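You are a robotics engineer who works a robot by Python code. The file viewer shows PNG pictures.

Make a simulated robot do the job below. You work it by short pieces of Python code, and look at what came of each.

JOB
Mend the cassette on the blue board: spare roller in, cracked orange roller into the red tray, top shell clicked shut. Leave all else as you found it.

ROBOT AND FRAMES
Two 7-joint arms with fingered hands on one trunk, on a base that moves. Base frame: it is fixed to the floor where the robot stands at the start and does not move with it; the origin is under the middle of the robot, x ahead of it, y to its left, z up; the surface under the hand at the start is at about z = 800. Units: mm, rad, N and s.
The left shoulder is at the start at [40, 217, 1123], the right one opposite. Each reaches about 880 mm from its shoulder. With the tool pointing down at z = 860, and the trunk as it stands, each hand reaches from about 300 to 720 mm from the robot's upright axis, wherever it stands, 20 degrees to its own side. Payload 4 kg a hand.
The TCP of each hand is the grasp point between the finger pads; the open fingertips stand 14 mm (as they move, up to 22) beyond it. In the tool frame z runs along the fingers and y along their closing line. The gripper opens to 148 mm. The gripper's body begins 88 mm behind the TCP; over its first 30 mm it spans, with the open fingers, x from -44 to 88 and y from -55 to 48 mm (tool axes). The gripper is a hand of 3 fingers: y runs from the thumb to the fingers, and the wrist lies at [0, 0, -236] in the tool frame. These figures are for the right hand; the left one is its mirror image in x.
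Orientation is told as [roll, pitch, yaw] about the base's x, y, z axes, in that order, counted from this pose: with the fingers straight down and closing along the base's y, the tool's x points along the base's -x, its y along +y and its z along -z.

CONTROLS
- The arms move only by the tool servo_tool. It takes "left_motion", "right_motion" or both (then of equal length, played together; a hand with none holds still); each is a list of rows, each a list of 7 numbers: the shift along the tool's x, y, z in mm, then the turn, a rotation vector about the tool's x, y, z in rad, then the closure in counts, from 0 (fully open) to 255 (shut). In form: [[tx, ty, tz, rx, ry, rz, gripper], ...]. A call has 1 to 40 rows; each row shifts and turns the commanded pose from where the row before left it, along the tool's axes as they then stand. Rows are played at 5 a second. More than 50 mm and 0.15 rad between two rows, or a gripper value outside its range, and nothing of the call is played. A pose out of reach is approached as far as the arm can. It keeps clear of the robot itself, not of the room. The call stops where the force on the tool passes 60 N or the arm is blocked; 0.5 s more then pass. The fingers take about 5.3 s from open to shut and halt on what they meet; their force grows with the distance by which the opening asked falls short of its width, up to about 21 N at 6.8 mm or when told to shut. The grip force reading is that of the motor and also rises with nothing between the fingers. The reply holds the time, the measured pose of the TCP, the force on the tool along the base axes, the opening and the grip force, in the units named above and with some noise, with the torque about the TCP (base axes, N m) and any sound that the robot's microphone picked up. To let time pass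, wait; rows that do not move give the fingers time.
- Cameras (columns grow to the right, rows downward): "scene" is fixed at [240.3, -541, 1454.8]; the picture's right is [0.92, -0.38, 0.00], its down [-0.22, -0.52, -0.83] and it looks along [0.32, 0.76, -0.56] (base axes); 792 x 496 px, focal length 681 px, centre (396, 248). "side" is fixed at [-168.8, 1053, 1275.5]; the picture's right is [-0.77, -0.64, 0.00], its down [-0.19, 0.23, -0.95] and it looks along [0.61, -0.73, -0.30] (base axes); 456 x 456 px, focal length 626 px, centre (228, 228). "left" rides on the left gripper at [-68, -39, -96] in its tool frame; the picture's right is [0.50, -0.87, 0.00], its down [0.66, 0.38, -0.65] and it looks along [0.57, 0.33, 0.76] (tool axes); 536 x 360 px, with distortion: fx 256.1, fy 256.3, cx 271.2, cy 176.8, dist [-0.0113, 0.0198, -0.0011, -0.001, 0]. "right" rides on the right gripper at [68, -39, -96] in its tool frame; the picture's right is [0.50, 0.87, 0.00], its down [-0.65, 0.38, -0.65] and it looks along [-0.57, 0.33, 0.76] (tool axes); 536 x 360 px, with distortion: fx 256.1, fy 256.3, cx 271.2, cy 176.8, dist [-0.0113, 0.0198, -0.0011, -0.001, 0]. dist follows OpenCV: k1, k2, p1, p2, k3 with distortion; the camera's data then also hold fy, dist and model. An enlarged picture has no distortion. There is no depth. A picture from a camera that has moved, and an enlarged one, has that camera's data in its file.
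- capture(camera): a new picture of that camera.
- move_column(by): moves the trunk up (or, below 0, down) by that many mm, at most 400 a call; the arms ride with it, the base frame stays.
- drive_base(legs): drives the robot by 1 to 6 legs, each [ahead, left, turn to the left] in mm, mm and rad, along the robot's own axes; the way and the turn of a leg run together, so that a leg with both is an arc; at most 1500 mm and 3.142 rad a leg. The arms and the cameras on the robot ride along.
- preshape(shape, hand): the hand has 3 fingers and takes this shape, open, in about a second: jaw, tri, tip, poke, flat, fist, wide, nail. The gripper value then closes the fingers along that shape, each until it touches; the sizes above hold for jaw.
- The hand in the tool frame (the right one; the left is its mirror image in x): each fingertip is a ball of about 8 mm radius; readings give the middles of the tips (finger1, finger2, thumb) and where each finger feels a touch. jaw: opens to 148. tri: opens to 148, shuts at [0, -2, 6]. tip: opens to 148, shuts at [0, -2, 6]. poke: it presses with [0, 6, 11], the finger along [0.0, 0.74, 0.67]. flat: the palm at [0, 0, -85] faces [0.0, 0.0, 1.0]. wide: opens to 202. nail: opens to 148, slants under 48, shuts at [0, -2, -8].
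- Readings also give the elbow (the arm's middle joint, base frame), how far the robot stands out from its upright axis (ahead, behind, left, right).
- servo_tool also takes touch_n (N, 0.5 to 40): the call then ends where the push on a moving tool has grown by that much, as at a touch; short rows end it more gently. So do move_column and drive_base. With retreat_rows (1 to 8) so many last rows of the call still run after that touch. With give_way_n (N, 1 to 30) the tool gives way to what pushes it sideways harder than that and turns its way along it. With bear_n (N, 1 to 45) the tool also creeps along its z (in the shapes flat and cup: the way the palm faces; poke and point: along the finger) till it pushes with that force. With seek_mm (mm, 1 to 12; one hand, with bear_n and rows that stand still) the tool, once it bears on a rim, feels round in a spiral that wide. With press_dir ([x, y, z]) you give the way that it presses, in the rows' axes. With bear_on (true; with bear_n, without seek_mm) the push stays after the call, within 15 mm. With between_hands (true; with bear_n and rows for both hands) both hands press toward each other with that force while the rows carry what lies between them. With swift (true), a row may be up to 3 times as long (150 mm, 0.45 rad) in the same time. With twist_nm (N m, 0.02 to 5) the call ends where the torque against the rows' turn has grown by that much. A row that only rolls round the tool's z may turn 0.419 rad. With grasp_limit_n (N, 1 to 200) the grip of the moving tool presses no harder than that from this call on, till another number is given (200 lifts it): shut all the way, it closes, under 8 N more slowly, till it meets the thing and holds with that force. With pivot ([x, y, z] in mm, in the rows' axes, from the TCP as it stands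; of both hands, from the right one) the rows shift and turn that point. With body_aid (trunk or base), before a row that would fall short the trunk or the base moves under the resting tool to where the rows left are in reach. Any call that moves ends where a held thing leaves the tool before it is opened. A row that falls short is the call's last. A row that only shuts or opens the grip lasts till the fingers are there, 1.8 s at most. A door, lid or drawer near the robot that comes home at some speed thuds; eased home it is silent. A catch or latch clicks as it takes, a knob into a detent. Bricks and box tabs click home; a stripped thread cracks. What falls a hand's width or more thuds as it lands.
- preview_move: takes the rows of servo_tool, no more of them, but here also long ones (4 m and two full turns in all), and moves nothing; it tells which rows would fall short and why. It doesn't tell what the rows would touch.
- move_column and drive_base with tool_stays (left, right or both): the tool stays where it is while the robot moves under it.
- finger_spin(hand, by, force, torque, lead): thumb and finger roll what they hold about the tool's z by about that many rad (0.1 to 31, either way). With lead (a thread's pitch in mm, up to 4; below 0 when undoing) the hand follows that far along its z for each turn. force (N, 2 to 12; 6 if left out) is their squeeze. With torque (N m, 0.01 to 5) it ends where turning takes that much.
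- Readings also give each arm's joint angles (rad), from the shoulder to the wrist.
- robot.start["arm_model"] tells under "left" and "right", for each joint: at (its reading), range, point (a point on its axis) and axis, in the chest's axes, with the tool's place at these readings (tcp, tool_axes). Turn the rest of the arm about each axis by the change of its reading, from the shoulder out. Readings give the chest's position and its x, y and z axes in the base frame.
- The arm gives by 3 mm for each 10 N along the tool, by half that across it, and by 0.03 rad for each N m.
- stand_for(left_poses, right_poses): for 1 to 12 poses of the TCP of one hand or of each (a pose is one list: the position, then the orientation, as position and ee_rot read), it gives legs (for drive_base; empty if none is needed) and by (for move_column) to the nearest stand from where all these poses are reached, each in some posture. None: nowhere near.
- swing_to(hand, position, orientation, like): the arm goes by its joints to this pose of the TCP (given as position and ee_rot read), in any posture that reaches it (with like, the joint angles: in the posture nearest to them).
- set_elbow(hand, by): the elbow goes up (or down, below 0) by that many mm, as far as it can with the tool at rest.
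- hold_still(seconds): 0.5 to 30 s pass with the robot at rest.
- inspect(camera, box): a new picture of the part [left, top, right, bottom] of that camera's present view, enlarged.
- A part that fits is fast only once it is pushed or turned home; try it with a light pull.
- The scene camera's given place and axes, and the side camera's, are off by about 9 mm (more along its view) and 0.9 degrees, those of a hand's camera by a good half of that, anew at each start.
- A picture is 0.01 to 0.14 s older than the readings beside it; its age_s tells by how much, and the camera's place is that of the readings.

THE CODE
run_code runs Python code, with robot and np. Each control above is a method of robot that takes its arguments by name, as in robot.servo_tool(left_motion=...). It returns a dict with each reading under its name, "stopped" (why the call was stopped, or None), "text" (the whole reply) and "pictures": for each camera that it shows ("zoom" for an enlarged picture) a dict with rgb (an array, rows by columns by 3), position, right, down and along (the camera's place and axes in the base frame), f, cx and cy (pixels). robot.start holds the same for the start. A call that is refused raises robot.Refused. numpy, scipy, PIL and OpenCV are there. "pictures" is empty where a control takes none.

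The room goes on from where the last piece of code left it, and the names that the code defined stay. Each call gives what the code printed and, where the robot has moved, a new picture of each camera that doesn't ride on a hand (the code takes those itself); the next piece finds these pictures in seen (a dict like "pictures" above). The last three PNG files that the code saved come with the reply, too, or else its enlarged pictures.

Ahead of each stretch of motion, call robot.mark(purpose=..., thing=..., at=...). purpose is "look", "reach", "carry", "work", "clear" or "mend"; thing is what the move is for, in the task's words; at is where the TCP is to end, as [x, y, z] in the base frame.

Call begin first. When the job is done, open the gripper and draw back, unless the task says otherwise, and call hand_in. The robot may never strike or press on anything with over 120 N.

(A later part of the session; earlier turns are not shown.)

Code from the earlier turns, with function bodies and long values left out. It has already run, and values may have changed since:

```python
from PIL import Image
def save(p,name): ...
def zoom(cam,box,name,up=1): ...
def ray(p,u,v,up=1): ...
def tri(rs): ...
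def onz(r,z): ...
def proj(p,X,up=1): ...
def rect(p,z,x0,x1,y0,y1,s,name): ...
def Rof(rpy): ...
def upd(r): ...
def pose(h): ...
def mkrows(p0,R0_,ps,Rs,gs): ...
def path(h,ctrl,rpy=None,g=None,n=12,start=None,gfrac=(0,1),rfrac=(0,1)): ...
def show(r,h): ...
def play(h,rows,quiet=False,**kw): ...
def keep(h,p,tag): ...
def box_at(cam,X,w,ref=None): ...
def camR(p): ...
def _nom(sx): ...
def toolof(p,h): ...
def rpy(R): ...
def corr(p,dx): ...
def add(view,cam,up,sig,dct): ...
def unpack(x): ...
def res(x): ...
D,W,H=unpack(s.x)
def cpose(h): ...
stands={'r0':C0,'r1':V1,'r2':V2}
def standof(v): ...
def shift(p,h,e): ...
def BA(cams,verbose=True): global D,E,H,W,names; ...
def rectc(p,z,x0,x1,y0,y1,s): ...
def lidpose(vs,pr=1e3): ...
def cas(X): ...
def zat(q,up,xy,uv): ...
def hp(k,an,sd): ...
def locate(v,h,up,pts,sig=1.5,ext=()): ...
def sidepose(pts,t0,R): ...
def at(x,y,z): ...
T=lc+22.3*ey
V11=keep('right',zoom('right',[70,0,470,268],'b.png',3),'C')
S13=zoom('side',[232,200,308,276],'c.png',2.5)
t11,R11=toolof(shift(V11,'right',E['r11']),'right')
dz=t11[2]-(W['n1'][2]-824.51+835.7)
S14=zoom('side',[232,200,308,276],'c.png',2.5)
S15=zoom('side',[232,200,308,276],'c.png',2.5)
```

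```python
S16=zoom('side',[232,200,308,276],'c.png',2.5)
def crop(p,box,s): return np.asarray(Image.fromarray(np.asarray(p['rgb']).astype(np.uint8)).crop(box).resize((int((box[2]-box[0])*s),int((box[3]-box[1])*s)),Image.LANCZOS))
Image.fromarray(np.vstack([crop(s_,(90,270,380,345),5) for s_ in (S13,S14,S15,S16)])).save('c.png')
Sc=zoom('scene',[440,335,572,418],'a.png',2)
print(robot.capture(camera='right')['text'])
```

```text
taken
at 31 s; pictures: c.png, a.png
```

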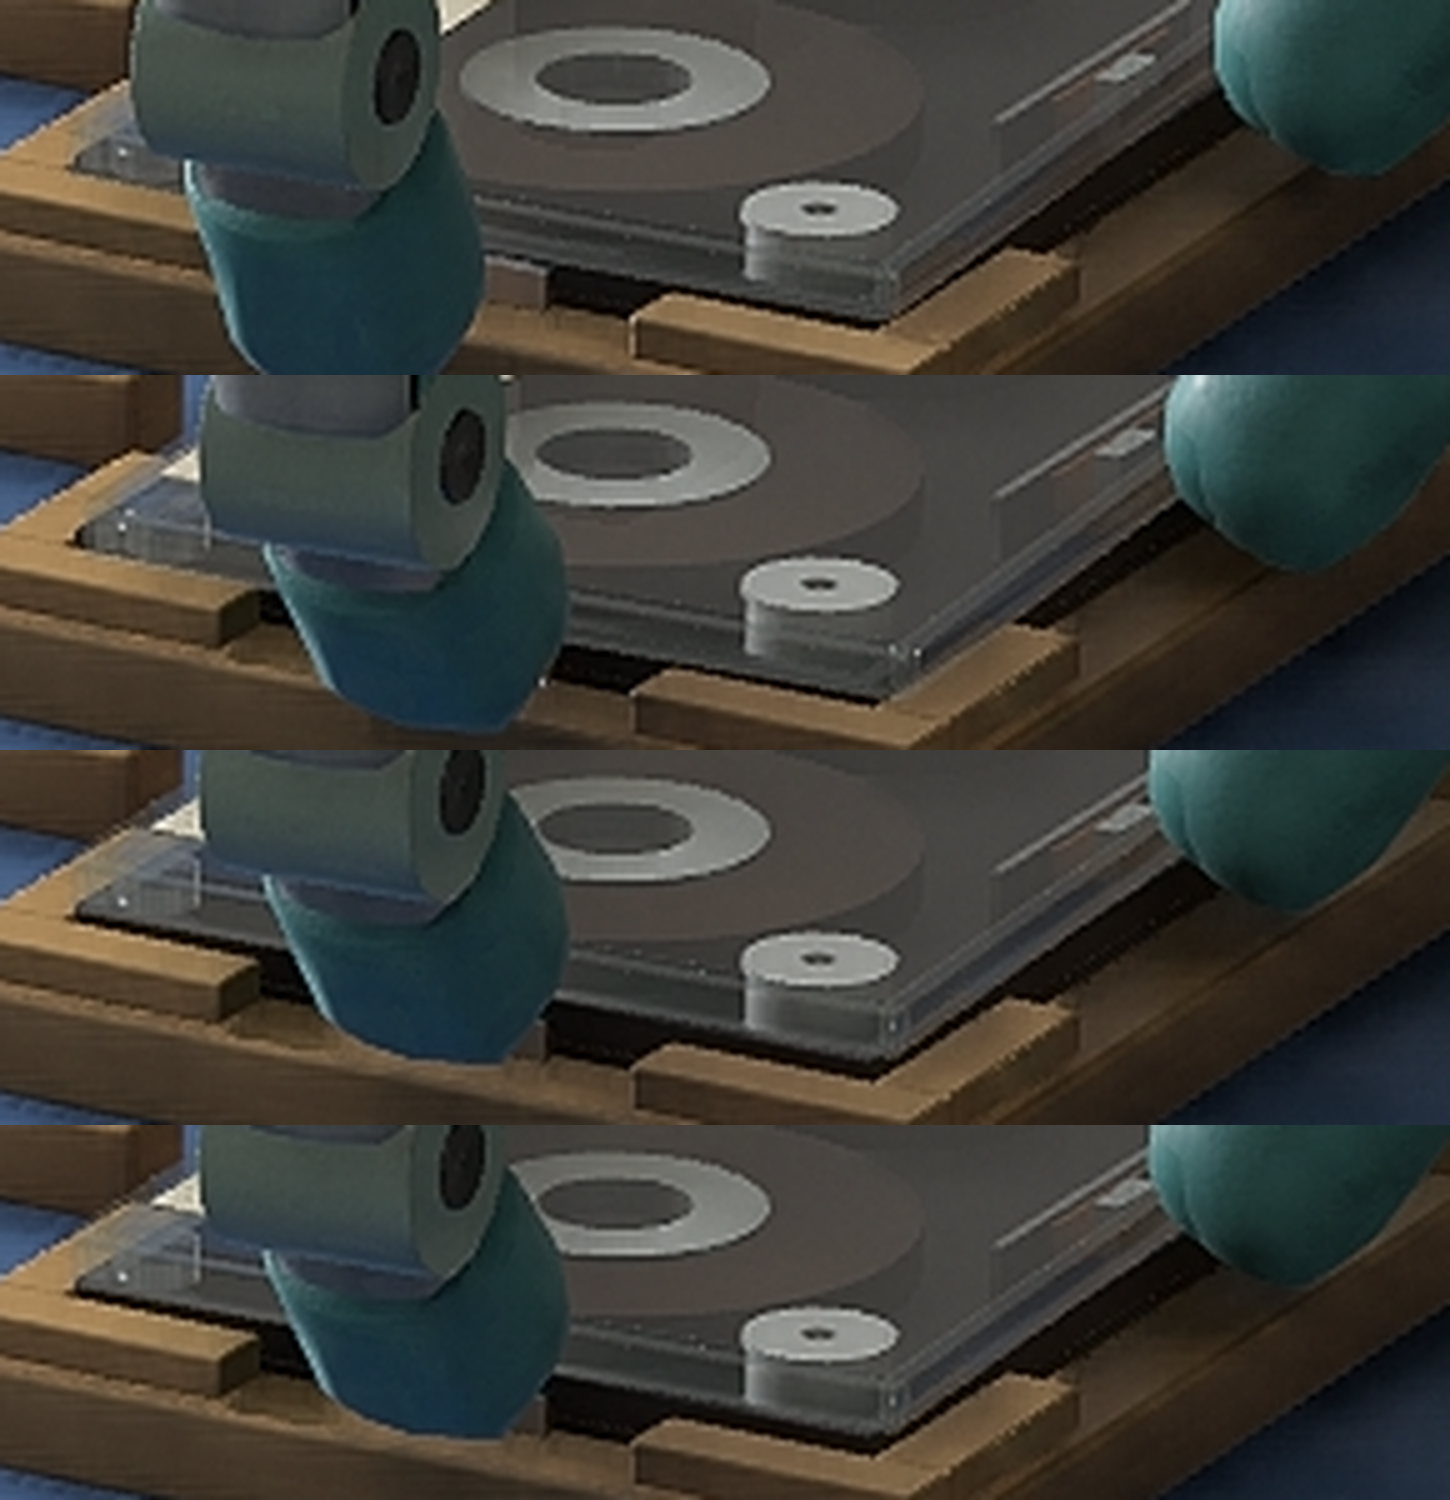

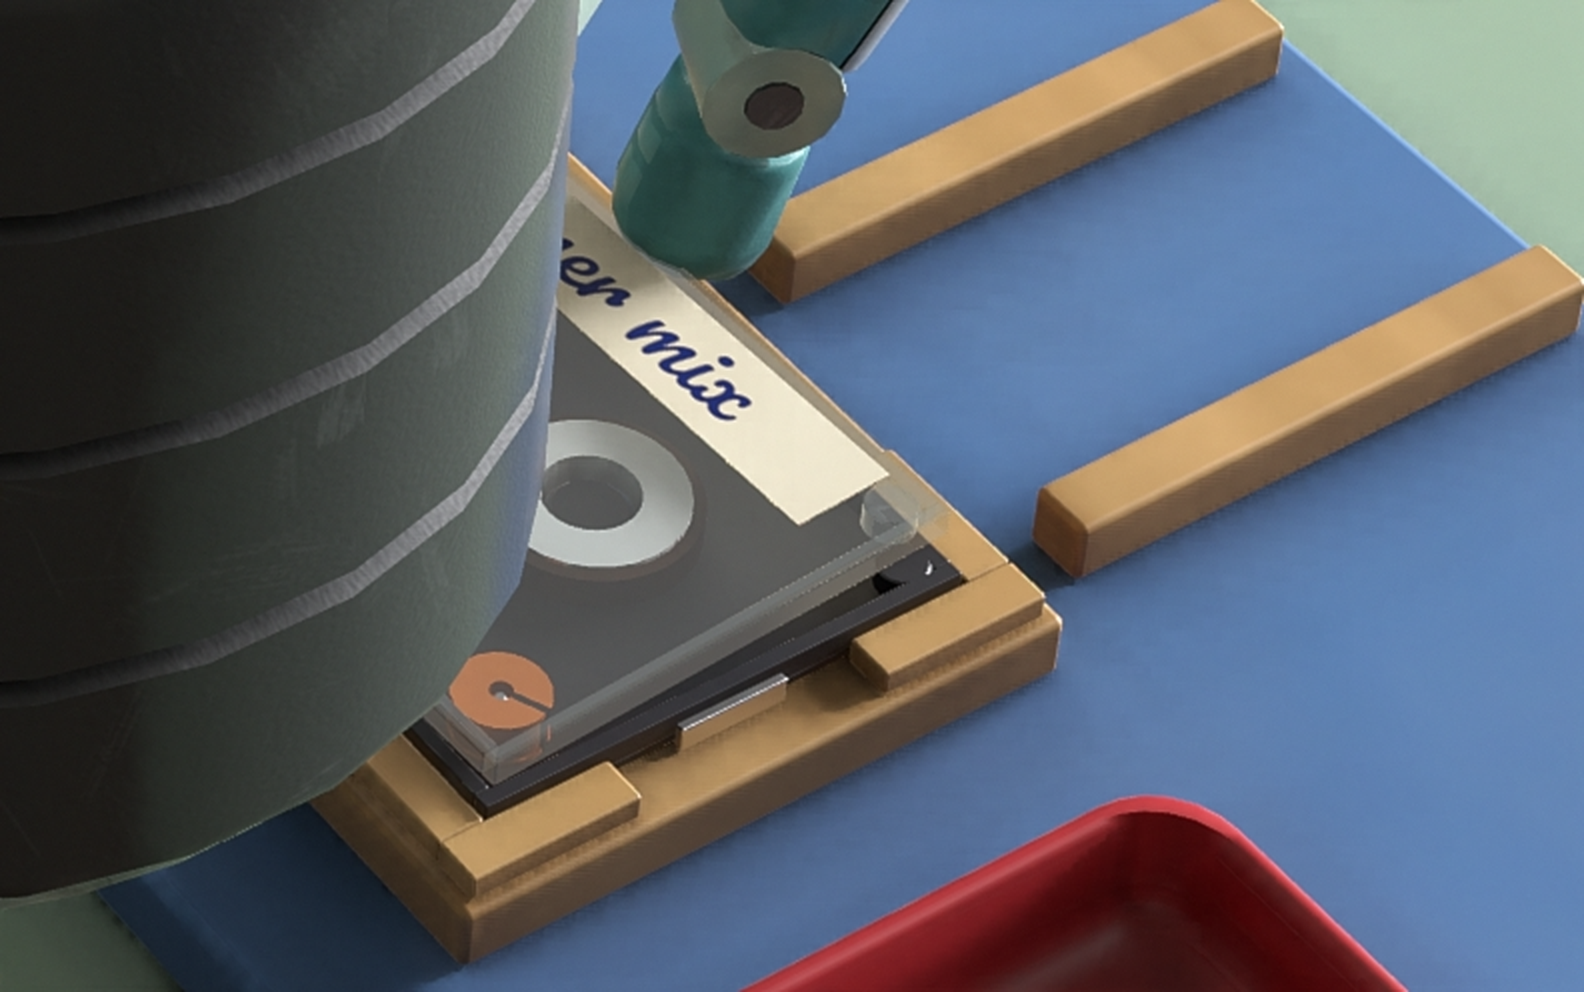

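```python
r=upd(robot.hold_still(seconds=0.5)); show(r,'right')
S17=zoom('side',[232,200,308,276],'c.png',2.5)
Image.fromarray(np.vstack([crop(s_,(90,270,380,345),5) for s_ in (S16,S17)])).save('c.png')
```

```text
stopped: None
  clock: 32.0
  right_position: [577.7, 26.9, 837.1]
  right_ee_rot: [0.004, -0.001, 1.255]
  right_contact_force: [-0.6, -0.3, 1.0]
  right_mean force: [0.07, 0.06, 0.71]
  right_ft_torque: [-0.04, 0.03, 0.01]
  right_opening: 66.5
  right_gripper_force: 5.3
  right_shape: jaw
  right_fingertips: [[37.3, 21.8, 6.7], [-30.3, 19.6, 5.0], [-0.3, -41.8, 6.0]]
  right_touch: [[33.8, 17.8, 9.3], [-25.5, 16.3, 9.3], [3.6, -39.0, 8.0]]
  right_joint angles: [1.532, 0.024, -1.672, 1.054, -2.098, 1.759, 0.801]
  right_elbow: [403.3, -197.2, 1107.5]
  robot x, y, heading: [2.6, 0.4, 0.002]
  chest position: [5.4, 0.8, 1122.4]
at 32 s; pictures: scene, side, c.png
```

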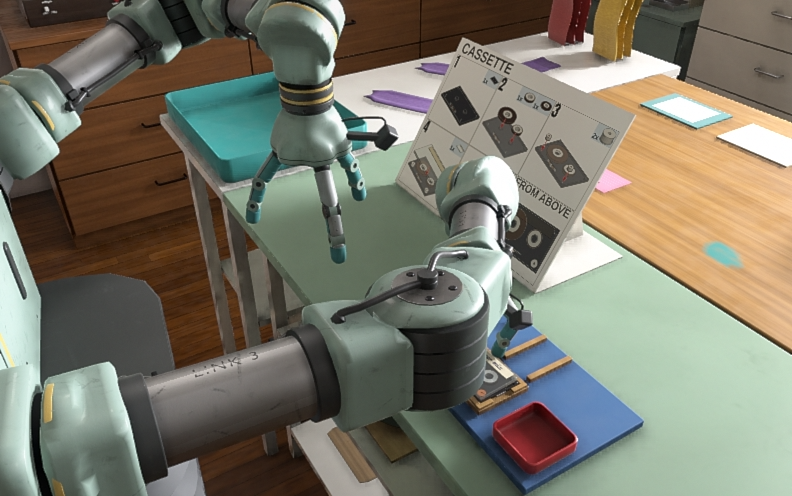

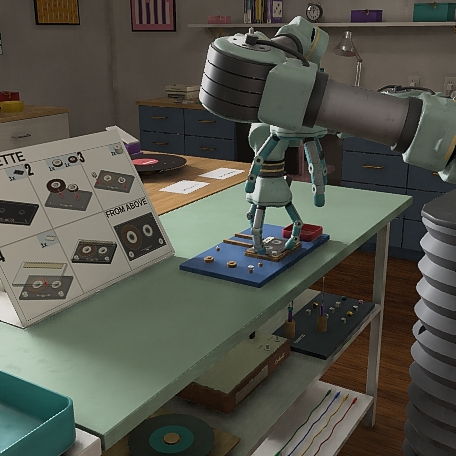

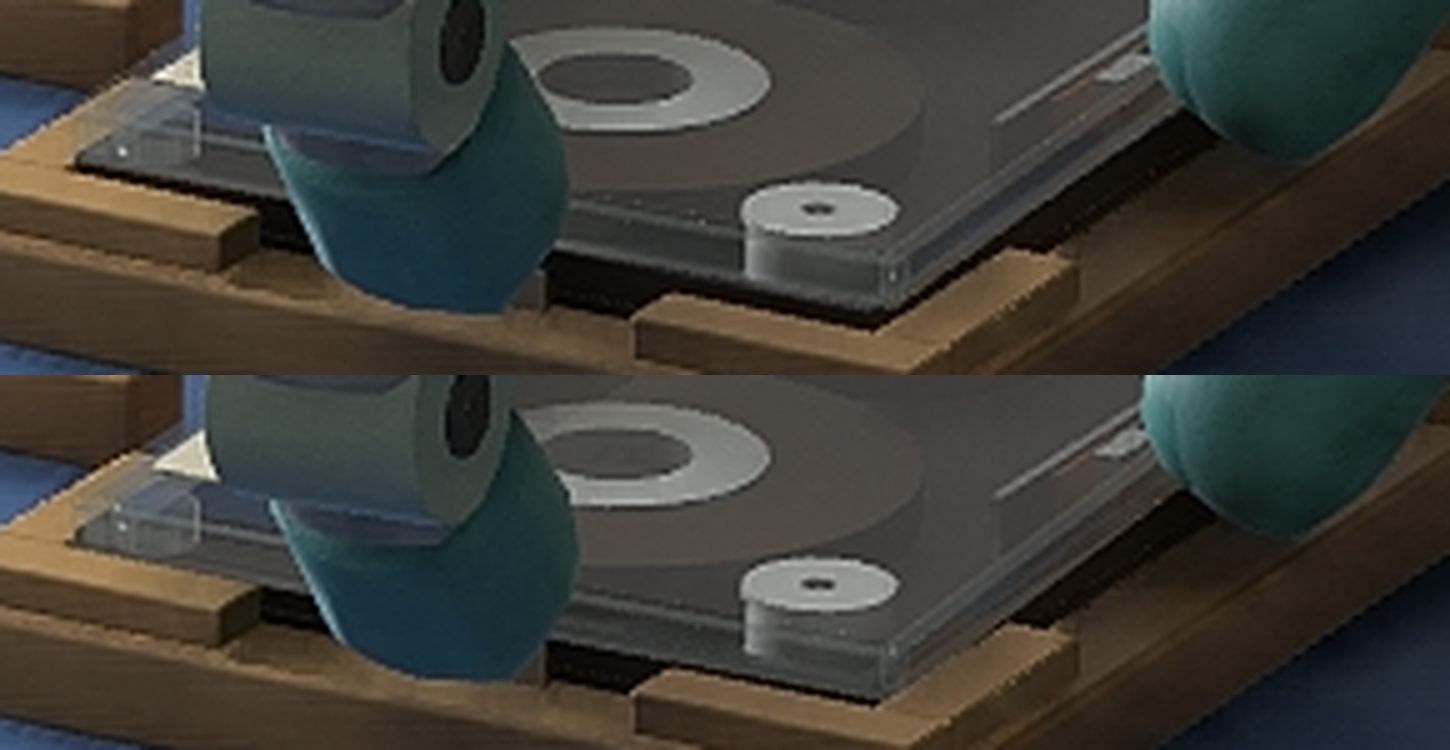

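```python
robot.mark(purpose='mend',thing='top shell',at=[T[0],T[1],835.5])
r=play('right',[[0,0,z,0,0,0,145] for z in (2,2,.6,0,0,0,0)])
V14=keep('right',zoom('right',[70,0,470,268],'b.png',3),'Cdown')
S18=zoom('side',[232,200,308,276],'c.png',2.5)
Image.fromarray(np.vstack([crop(s_,(90,265,400,345),5) for s_ in (S14,S18)])).save('c.png')
```

```text
stopped: None
  clock: 33.5
  right_position: [577.5, 27.2, 836.3]
  right_ee_rot: [-0.001, 0.001, 1.258]
  right_contact_force: [-0.3, 0.6, 3.8]
  right_mean force: [-0.2, 0.64, 5.25]
  right_ft_torque: [-0.03, 0.01, 0.03]
  right_opening: 67.3
  right_gripper_force: 5.1
  right_shape: jaw
  right_fingertips: [[37.3, 21.8, 6.7], [-30.7, 18.8, 5.5], [0.2, -43.4, 5.5]]
  right_touch: [[34.5, 16.8, 6.8], [-25.1, 14.2, 7.2], [3.0, -37.5, 7.5]]
  right_joint angles: [1.529, 0.023, -1.672, 1.052, -2.101, 1.754, 0.803]
  right_elbow: [407.3, -195.2, 1104.2]
  right joints allow a turn about the tool's z of: [2.443, -3.84]
  robot x, y, heading: [2.6, 0.4, 0.002]
  chest position: [4.9, 0.8, 1122.4]
at 34 s; pictures: scene, side, b.png, c.png
```

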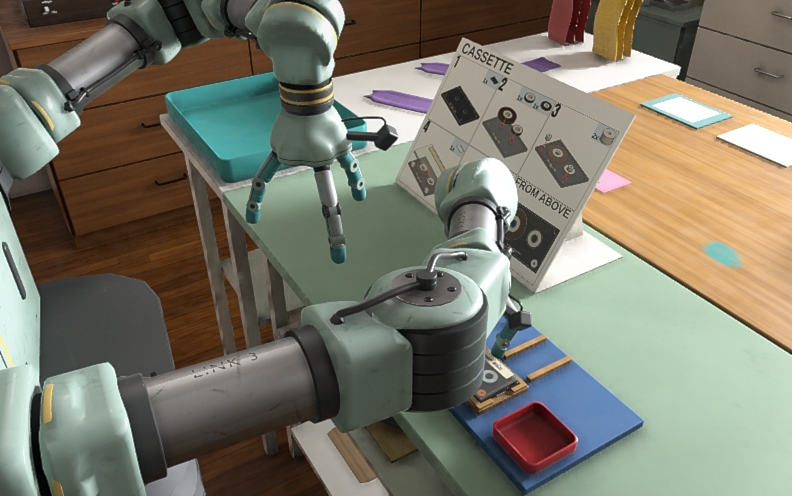

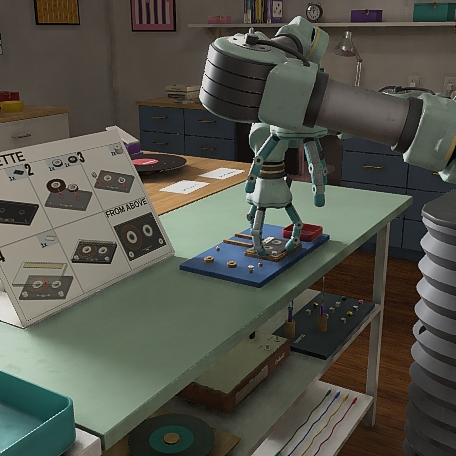

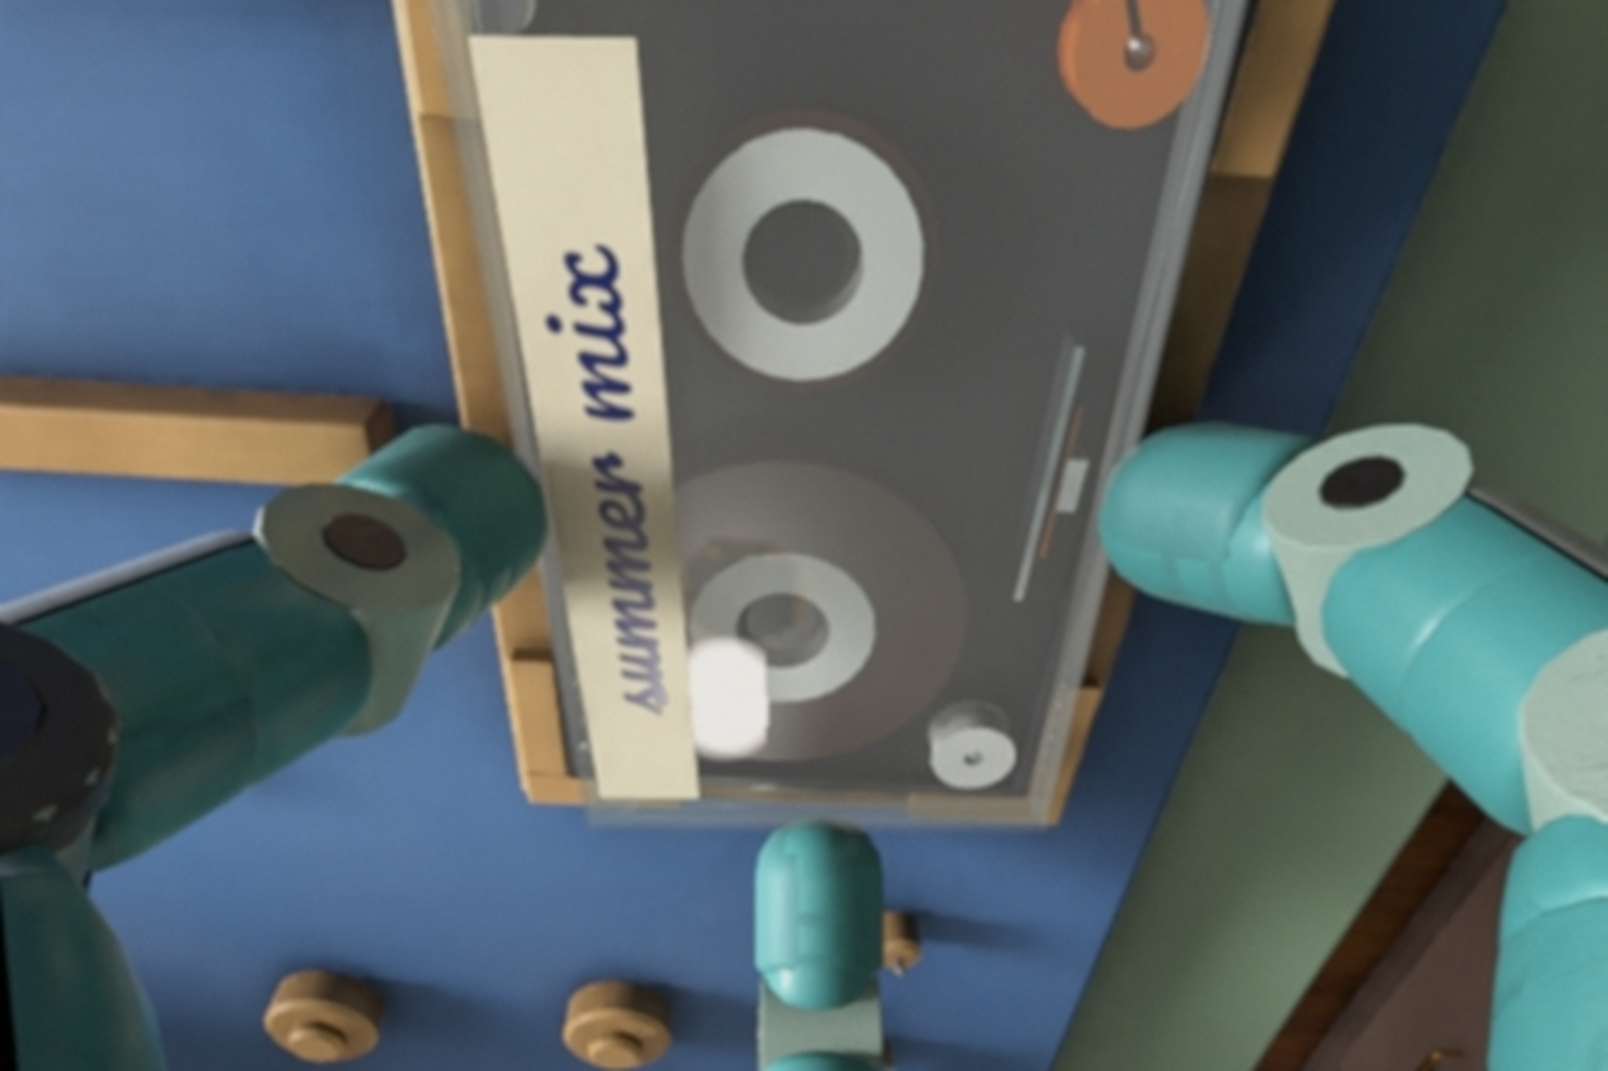

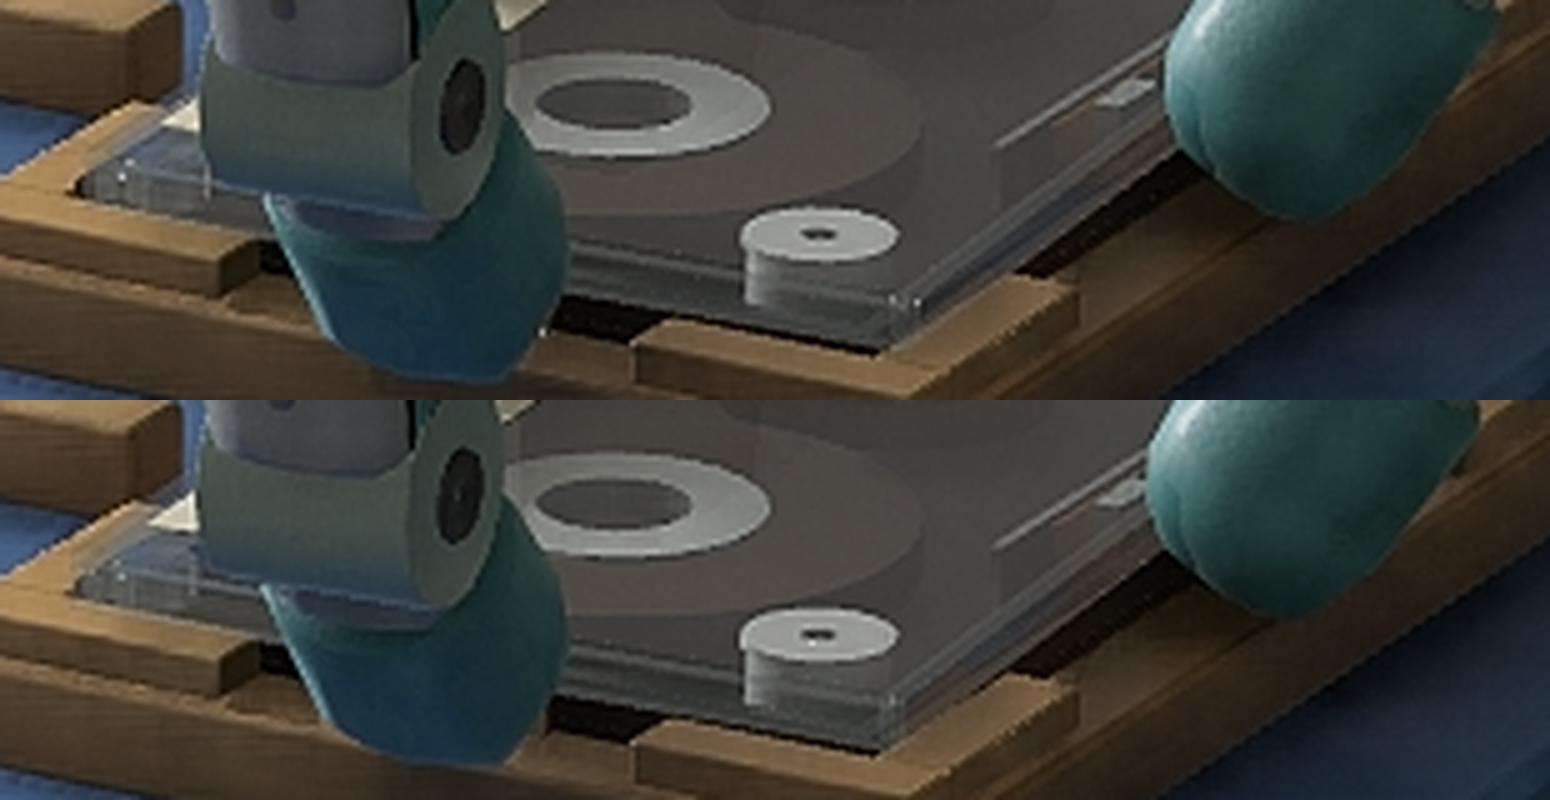

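```python
u=np.array([-0.866,0.5])
robot.mark(purpose='mend',thing='top shell',at=[T[0]-1.5,T[1]+6.8,835.5])
rows=[[*(u*y),z,0,0,0,145] for y,z in ((0,1.3),(0,0),(0,0),(0,0),(0,-15),(5,0),(2,14),(0,0),(0,0),(0,0),(0,0))]
rows=[[float(v) for v in r_] for r_ in rows]
r=play('right',rows)
V15=keep('right',zoom('right',[70,0,470,268],'b.png',3),'hop')
S19=zoom('side',[232,200,308,276],'c.png',2.5)
Sc=zoom('scene',[440,335,572,418],'a.png',2)
```

```text
stopped: None
  clock: 36.1
  right_position: [578.0, 32.7, 840.3]
  right_ee_rot: [-0.013, 0.004, 1.26]
  right_contact_force: [-1.9, -1.8, 15.9]
  right_mean force: [-1.15, -2.0, 14.84]
  right_ft_torque: [-0.26, -0.14, -0.09]
  right_opening: 63.2
  right_gripper_force: 0.6
  right_shape: jaw
  right_fingertips: [[32.8, 19.7, 5.3], [-33.4, 19.1, 6.7], [0.1, -38.2, 5.5]]
  right_touch: [[32.5, 17.3, 10.9], -, [-0.7, -38.0, 11.9]]
  right_joint angles: [1.539, 0.003, -1.681, 1.037, -2.101, 1.759, 0.803]
  right_elbow: [406.2, -189.8, 1108.1]
  right joints allow a turn about the tool's z of: [2.443, -3.84]
  robot x, y, heading: [2.6, 0.4, 0.002]
  chest position: [2.7, 0.6, 1122.9]
at 36 s; pictures: scene, side, b.png, c.png, a.png
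```

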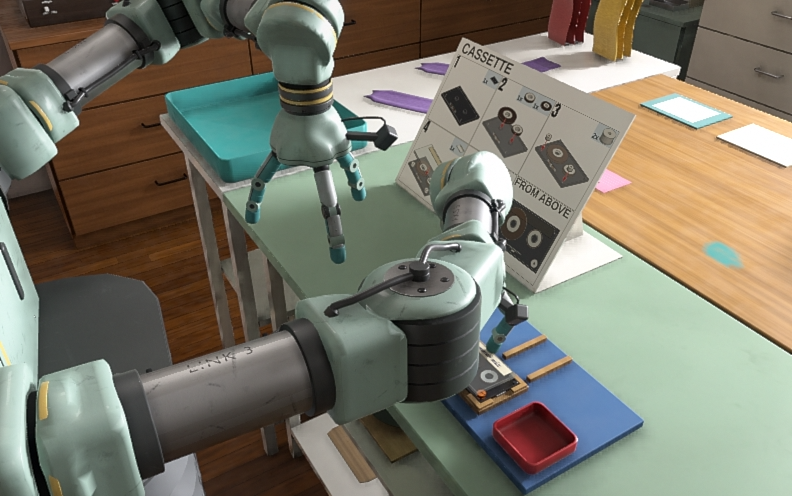

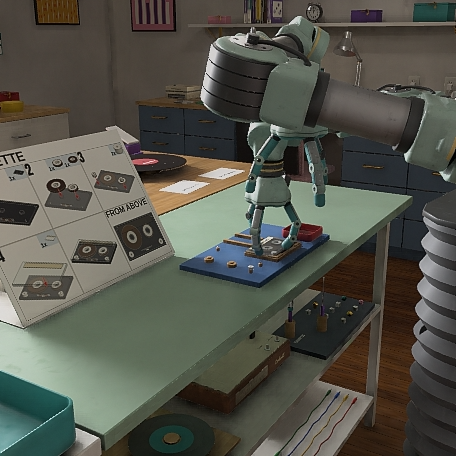

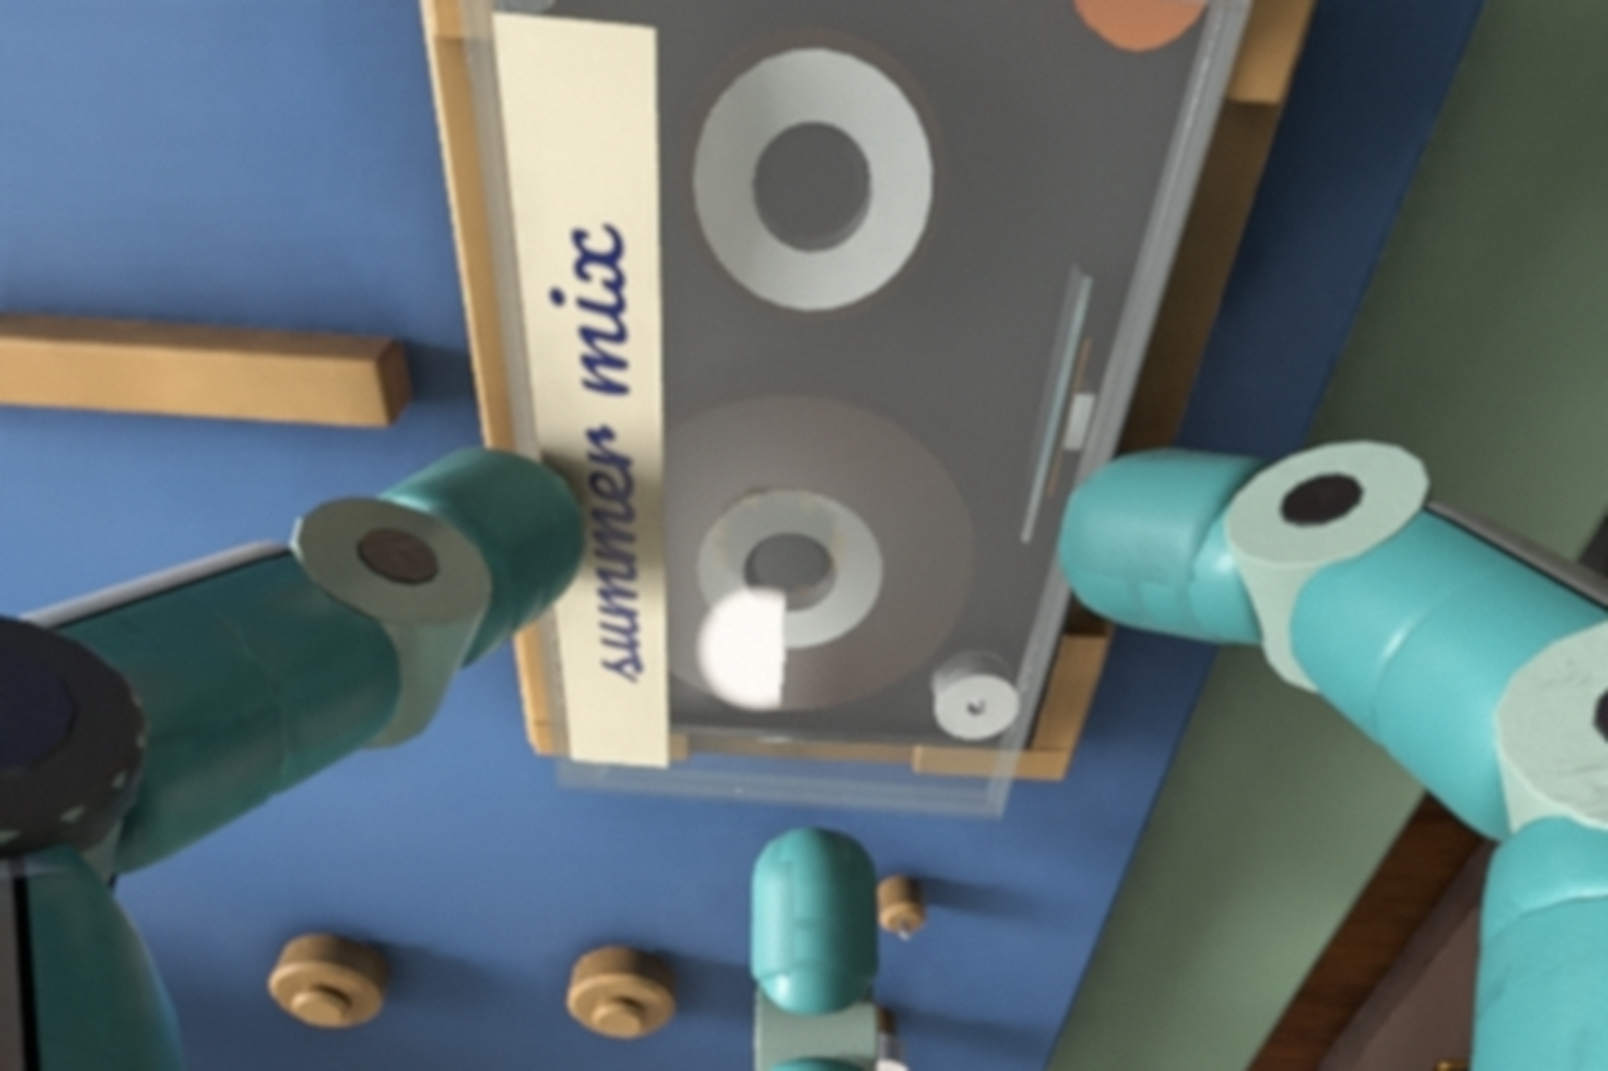

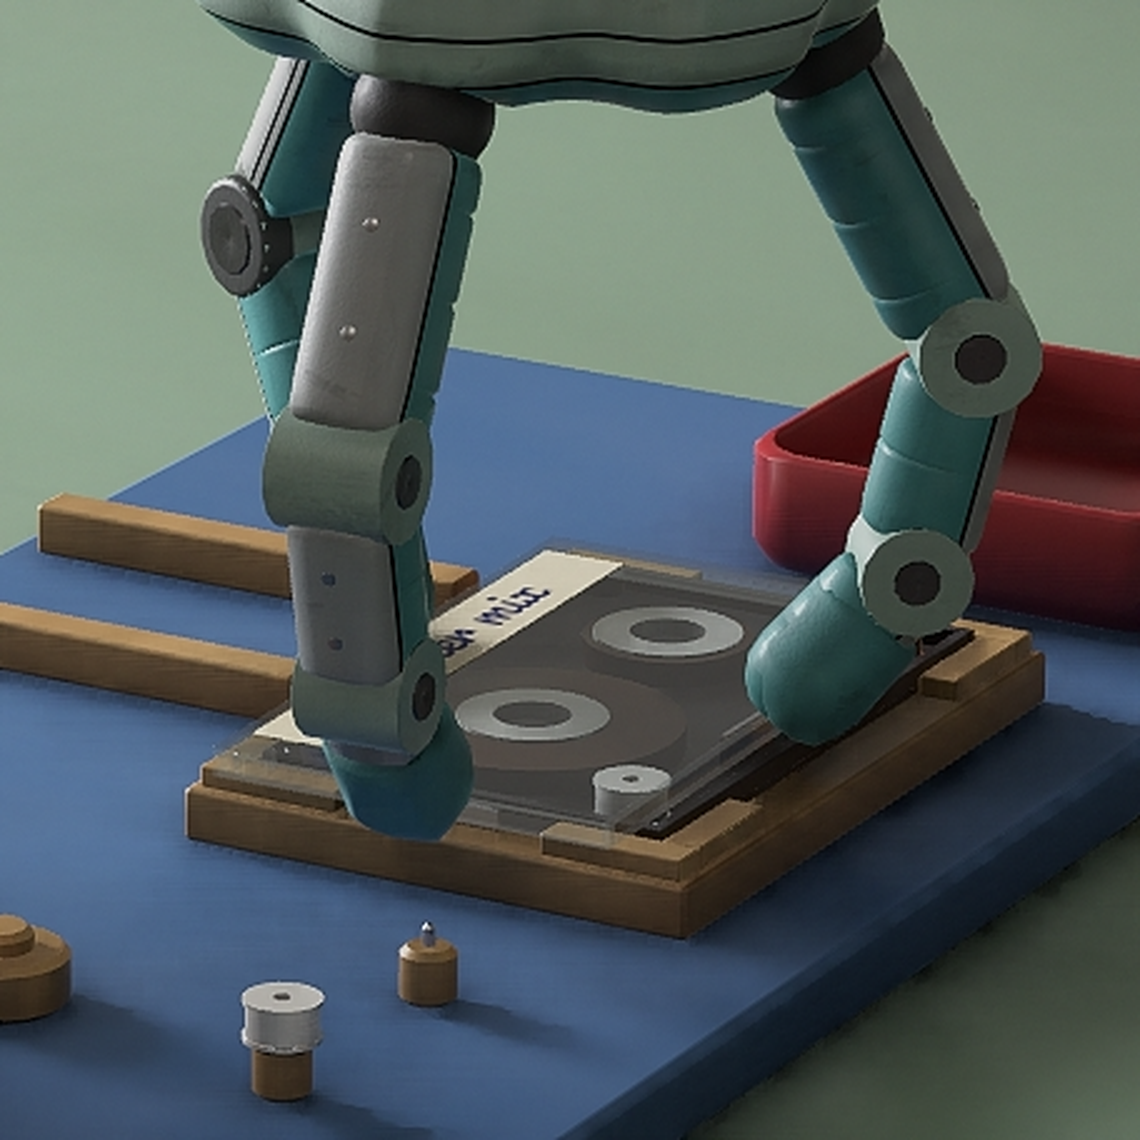

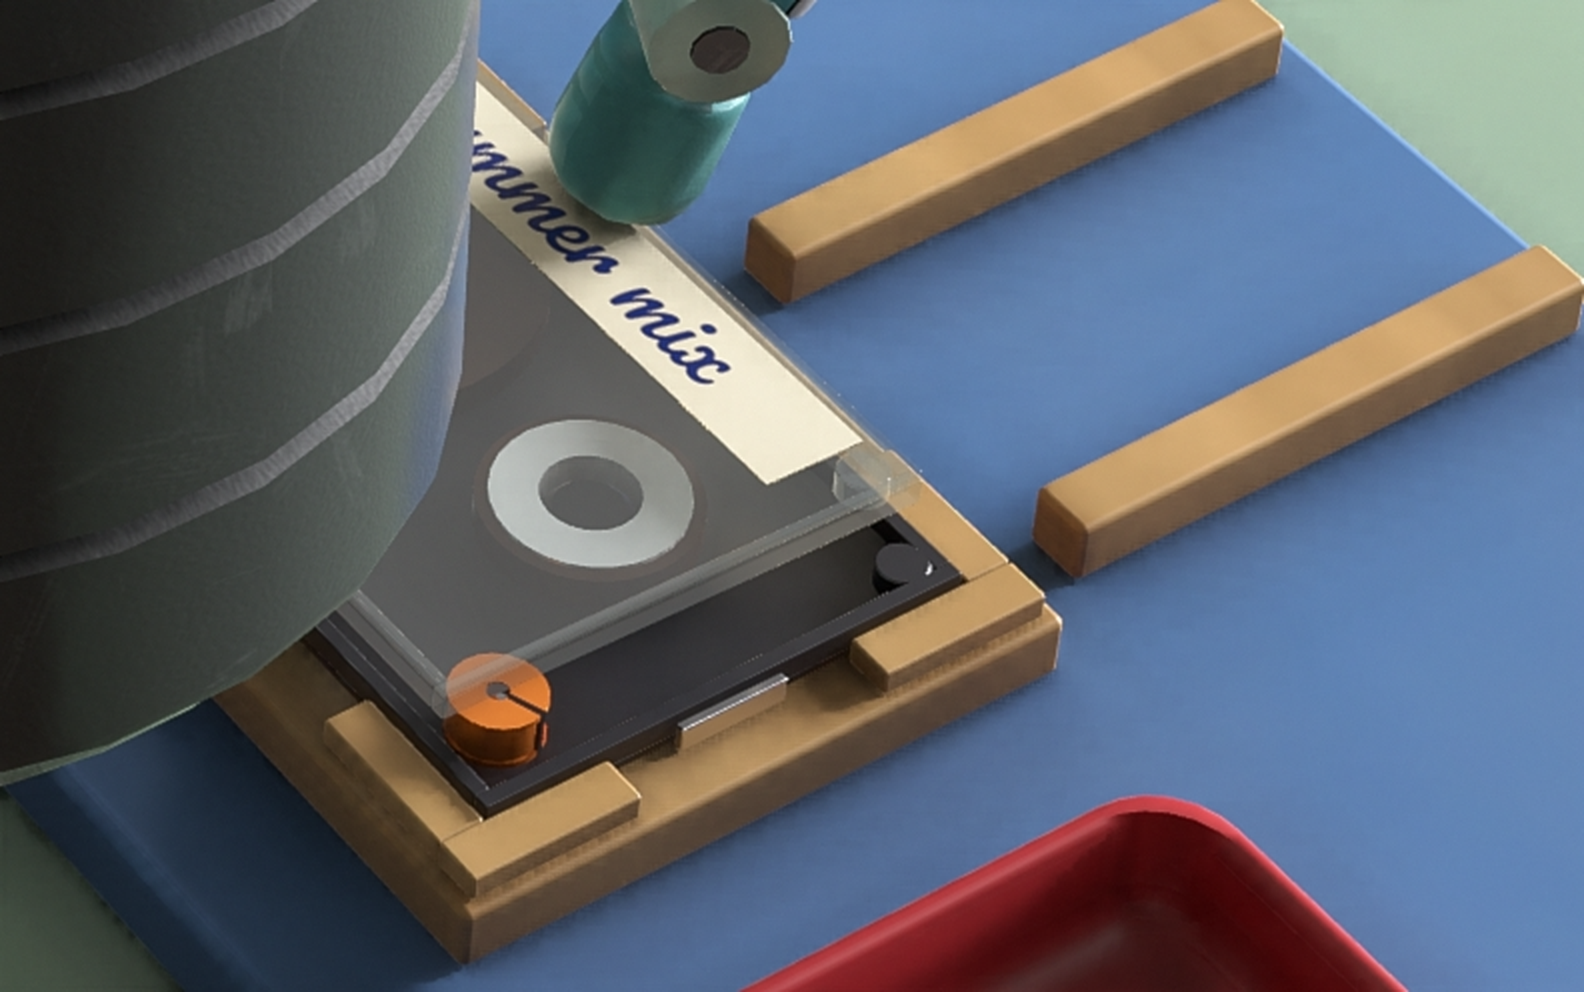

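```python
robot.mark(purpose='mend',thing='top shell',at=[577,33,844])
r=play('right',[[0,0,z,0,0,0,g] for z,g in ((-3,145),(-4,145),(-2.5,140),(-.5,128),(0,116),(0,116))])
V16=keep('right',zoom('right',[70,0,470,268],'b.png',3),'hop2')
S20=zoom('side',[232,200,308,276],'c.png',2.5)
Sc=zoom('scene',[440,335,572,418],'a.png',2)
```

```text
stopped: None
  clock: 38.0
  right_position: [577.2, 32.8, 841.9]
  right_ee_rot: [0.0, -0.001, 1.264]
  right_contact_force: [-0.7, -0.2, -0.5]
  right_mean force: [0.48, 0.34, -0.24]
  right_ft_torque: [0.02, 0.0, 0.04]
  right_opening: 80.2
  right_gripper_force: 0.0
  right_shape: jaw
  right_fingertips: [[40.8, 24.5, 5.8], [-41.4, 23.6, 5.3], [0.3, -48.7, 6.5]]
  right_joint angles: [1.543, 0.01, -1.676, 1.051, -2.093, 1.763, 0.803]
  right_elbow: [404.2, -190.8, 1109.2]
  right joints allow a turn about the tool's z of: [2.443, -3.84]
  robot x, y, heading: [2.6, 0.4, 0.002]
  chest position: [6.1, 1.3, 1122.4]
at 38 s; pictures: scene, side, b.png, c.png, a.png
```

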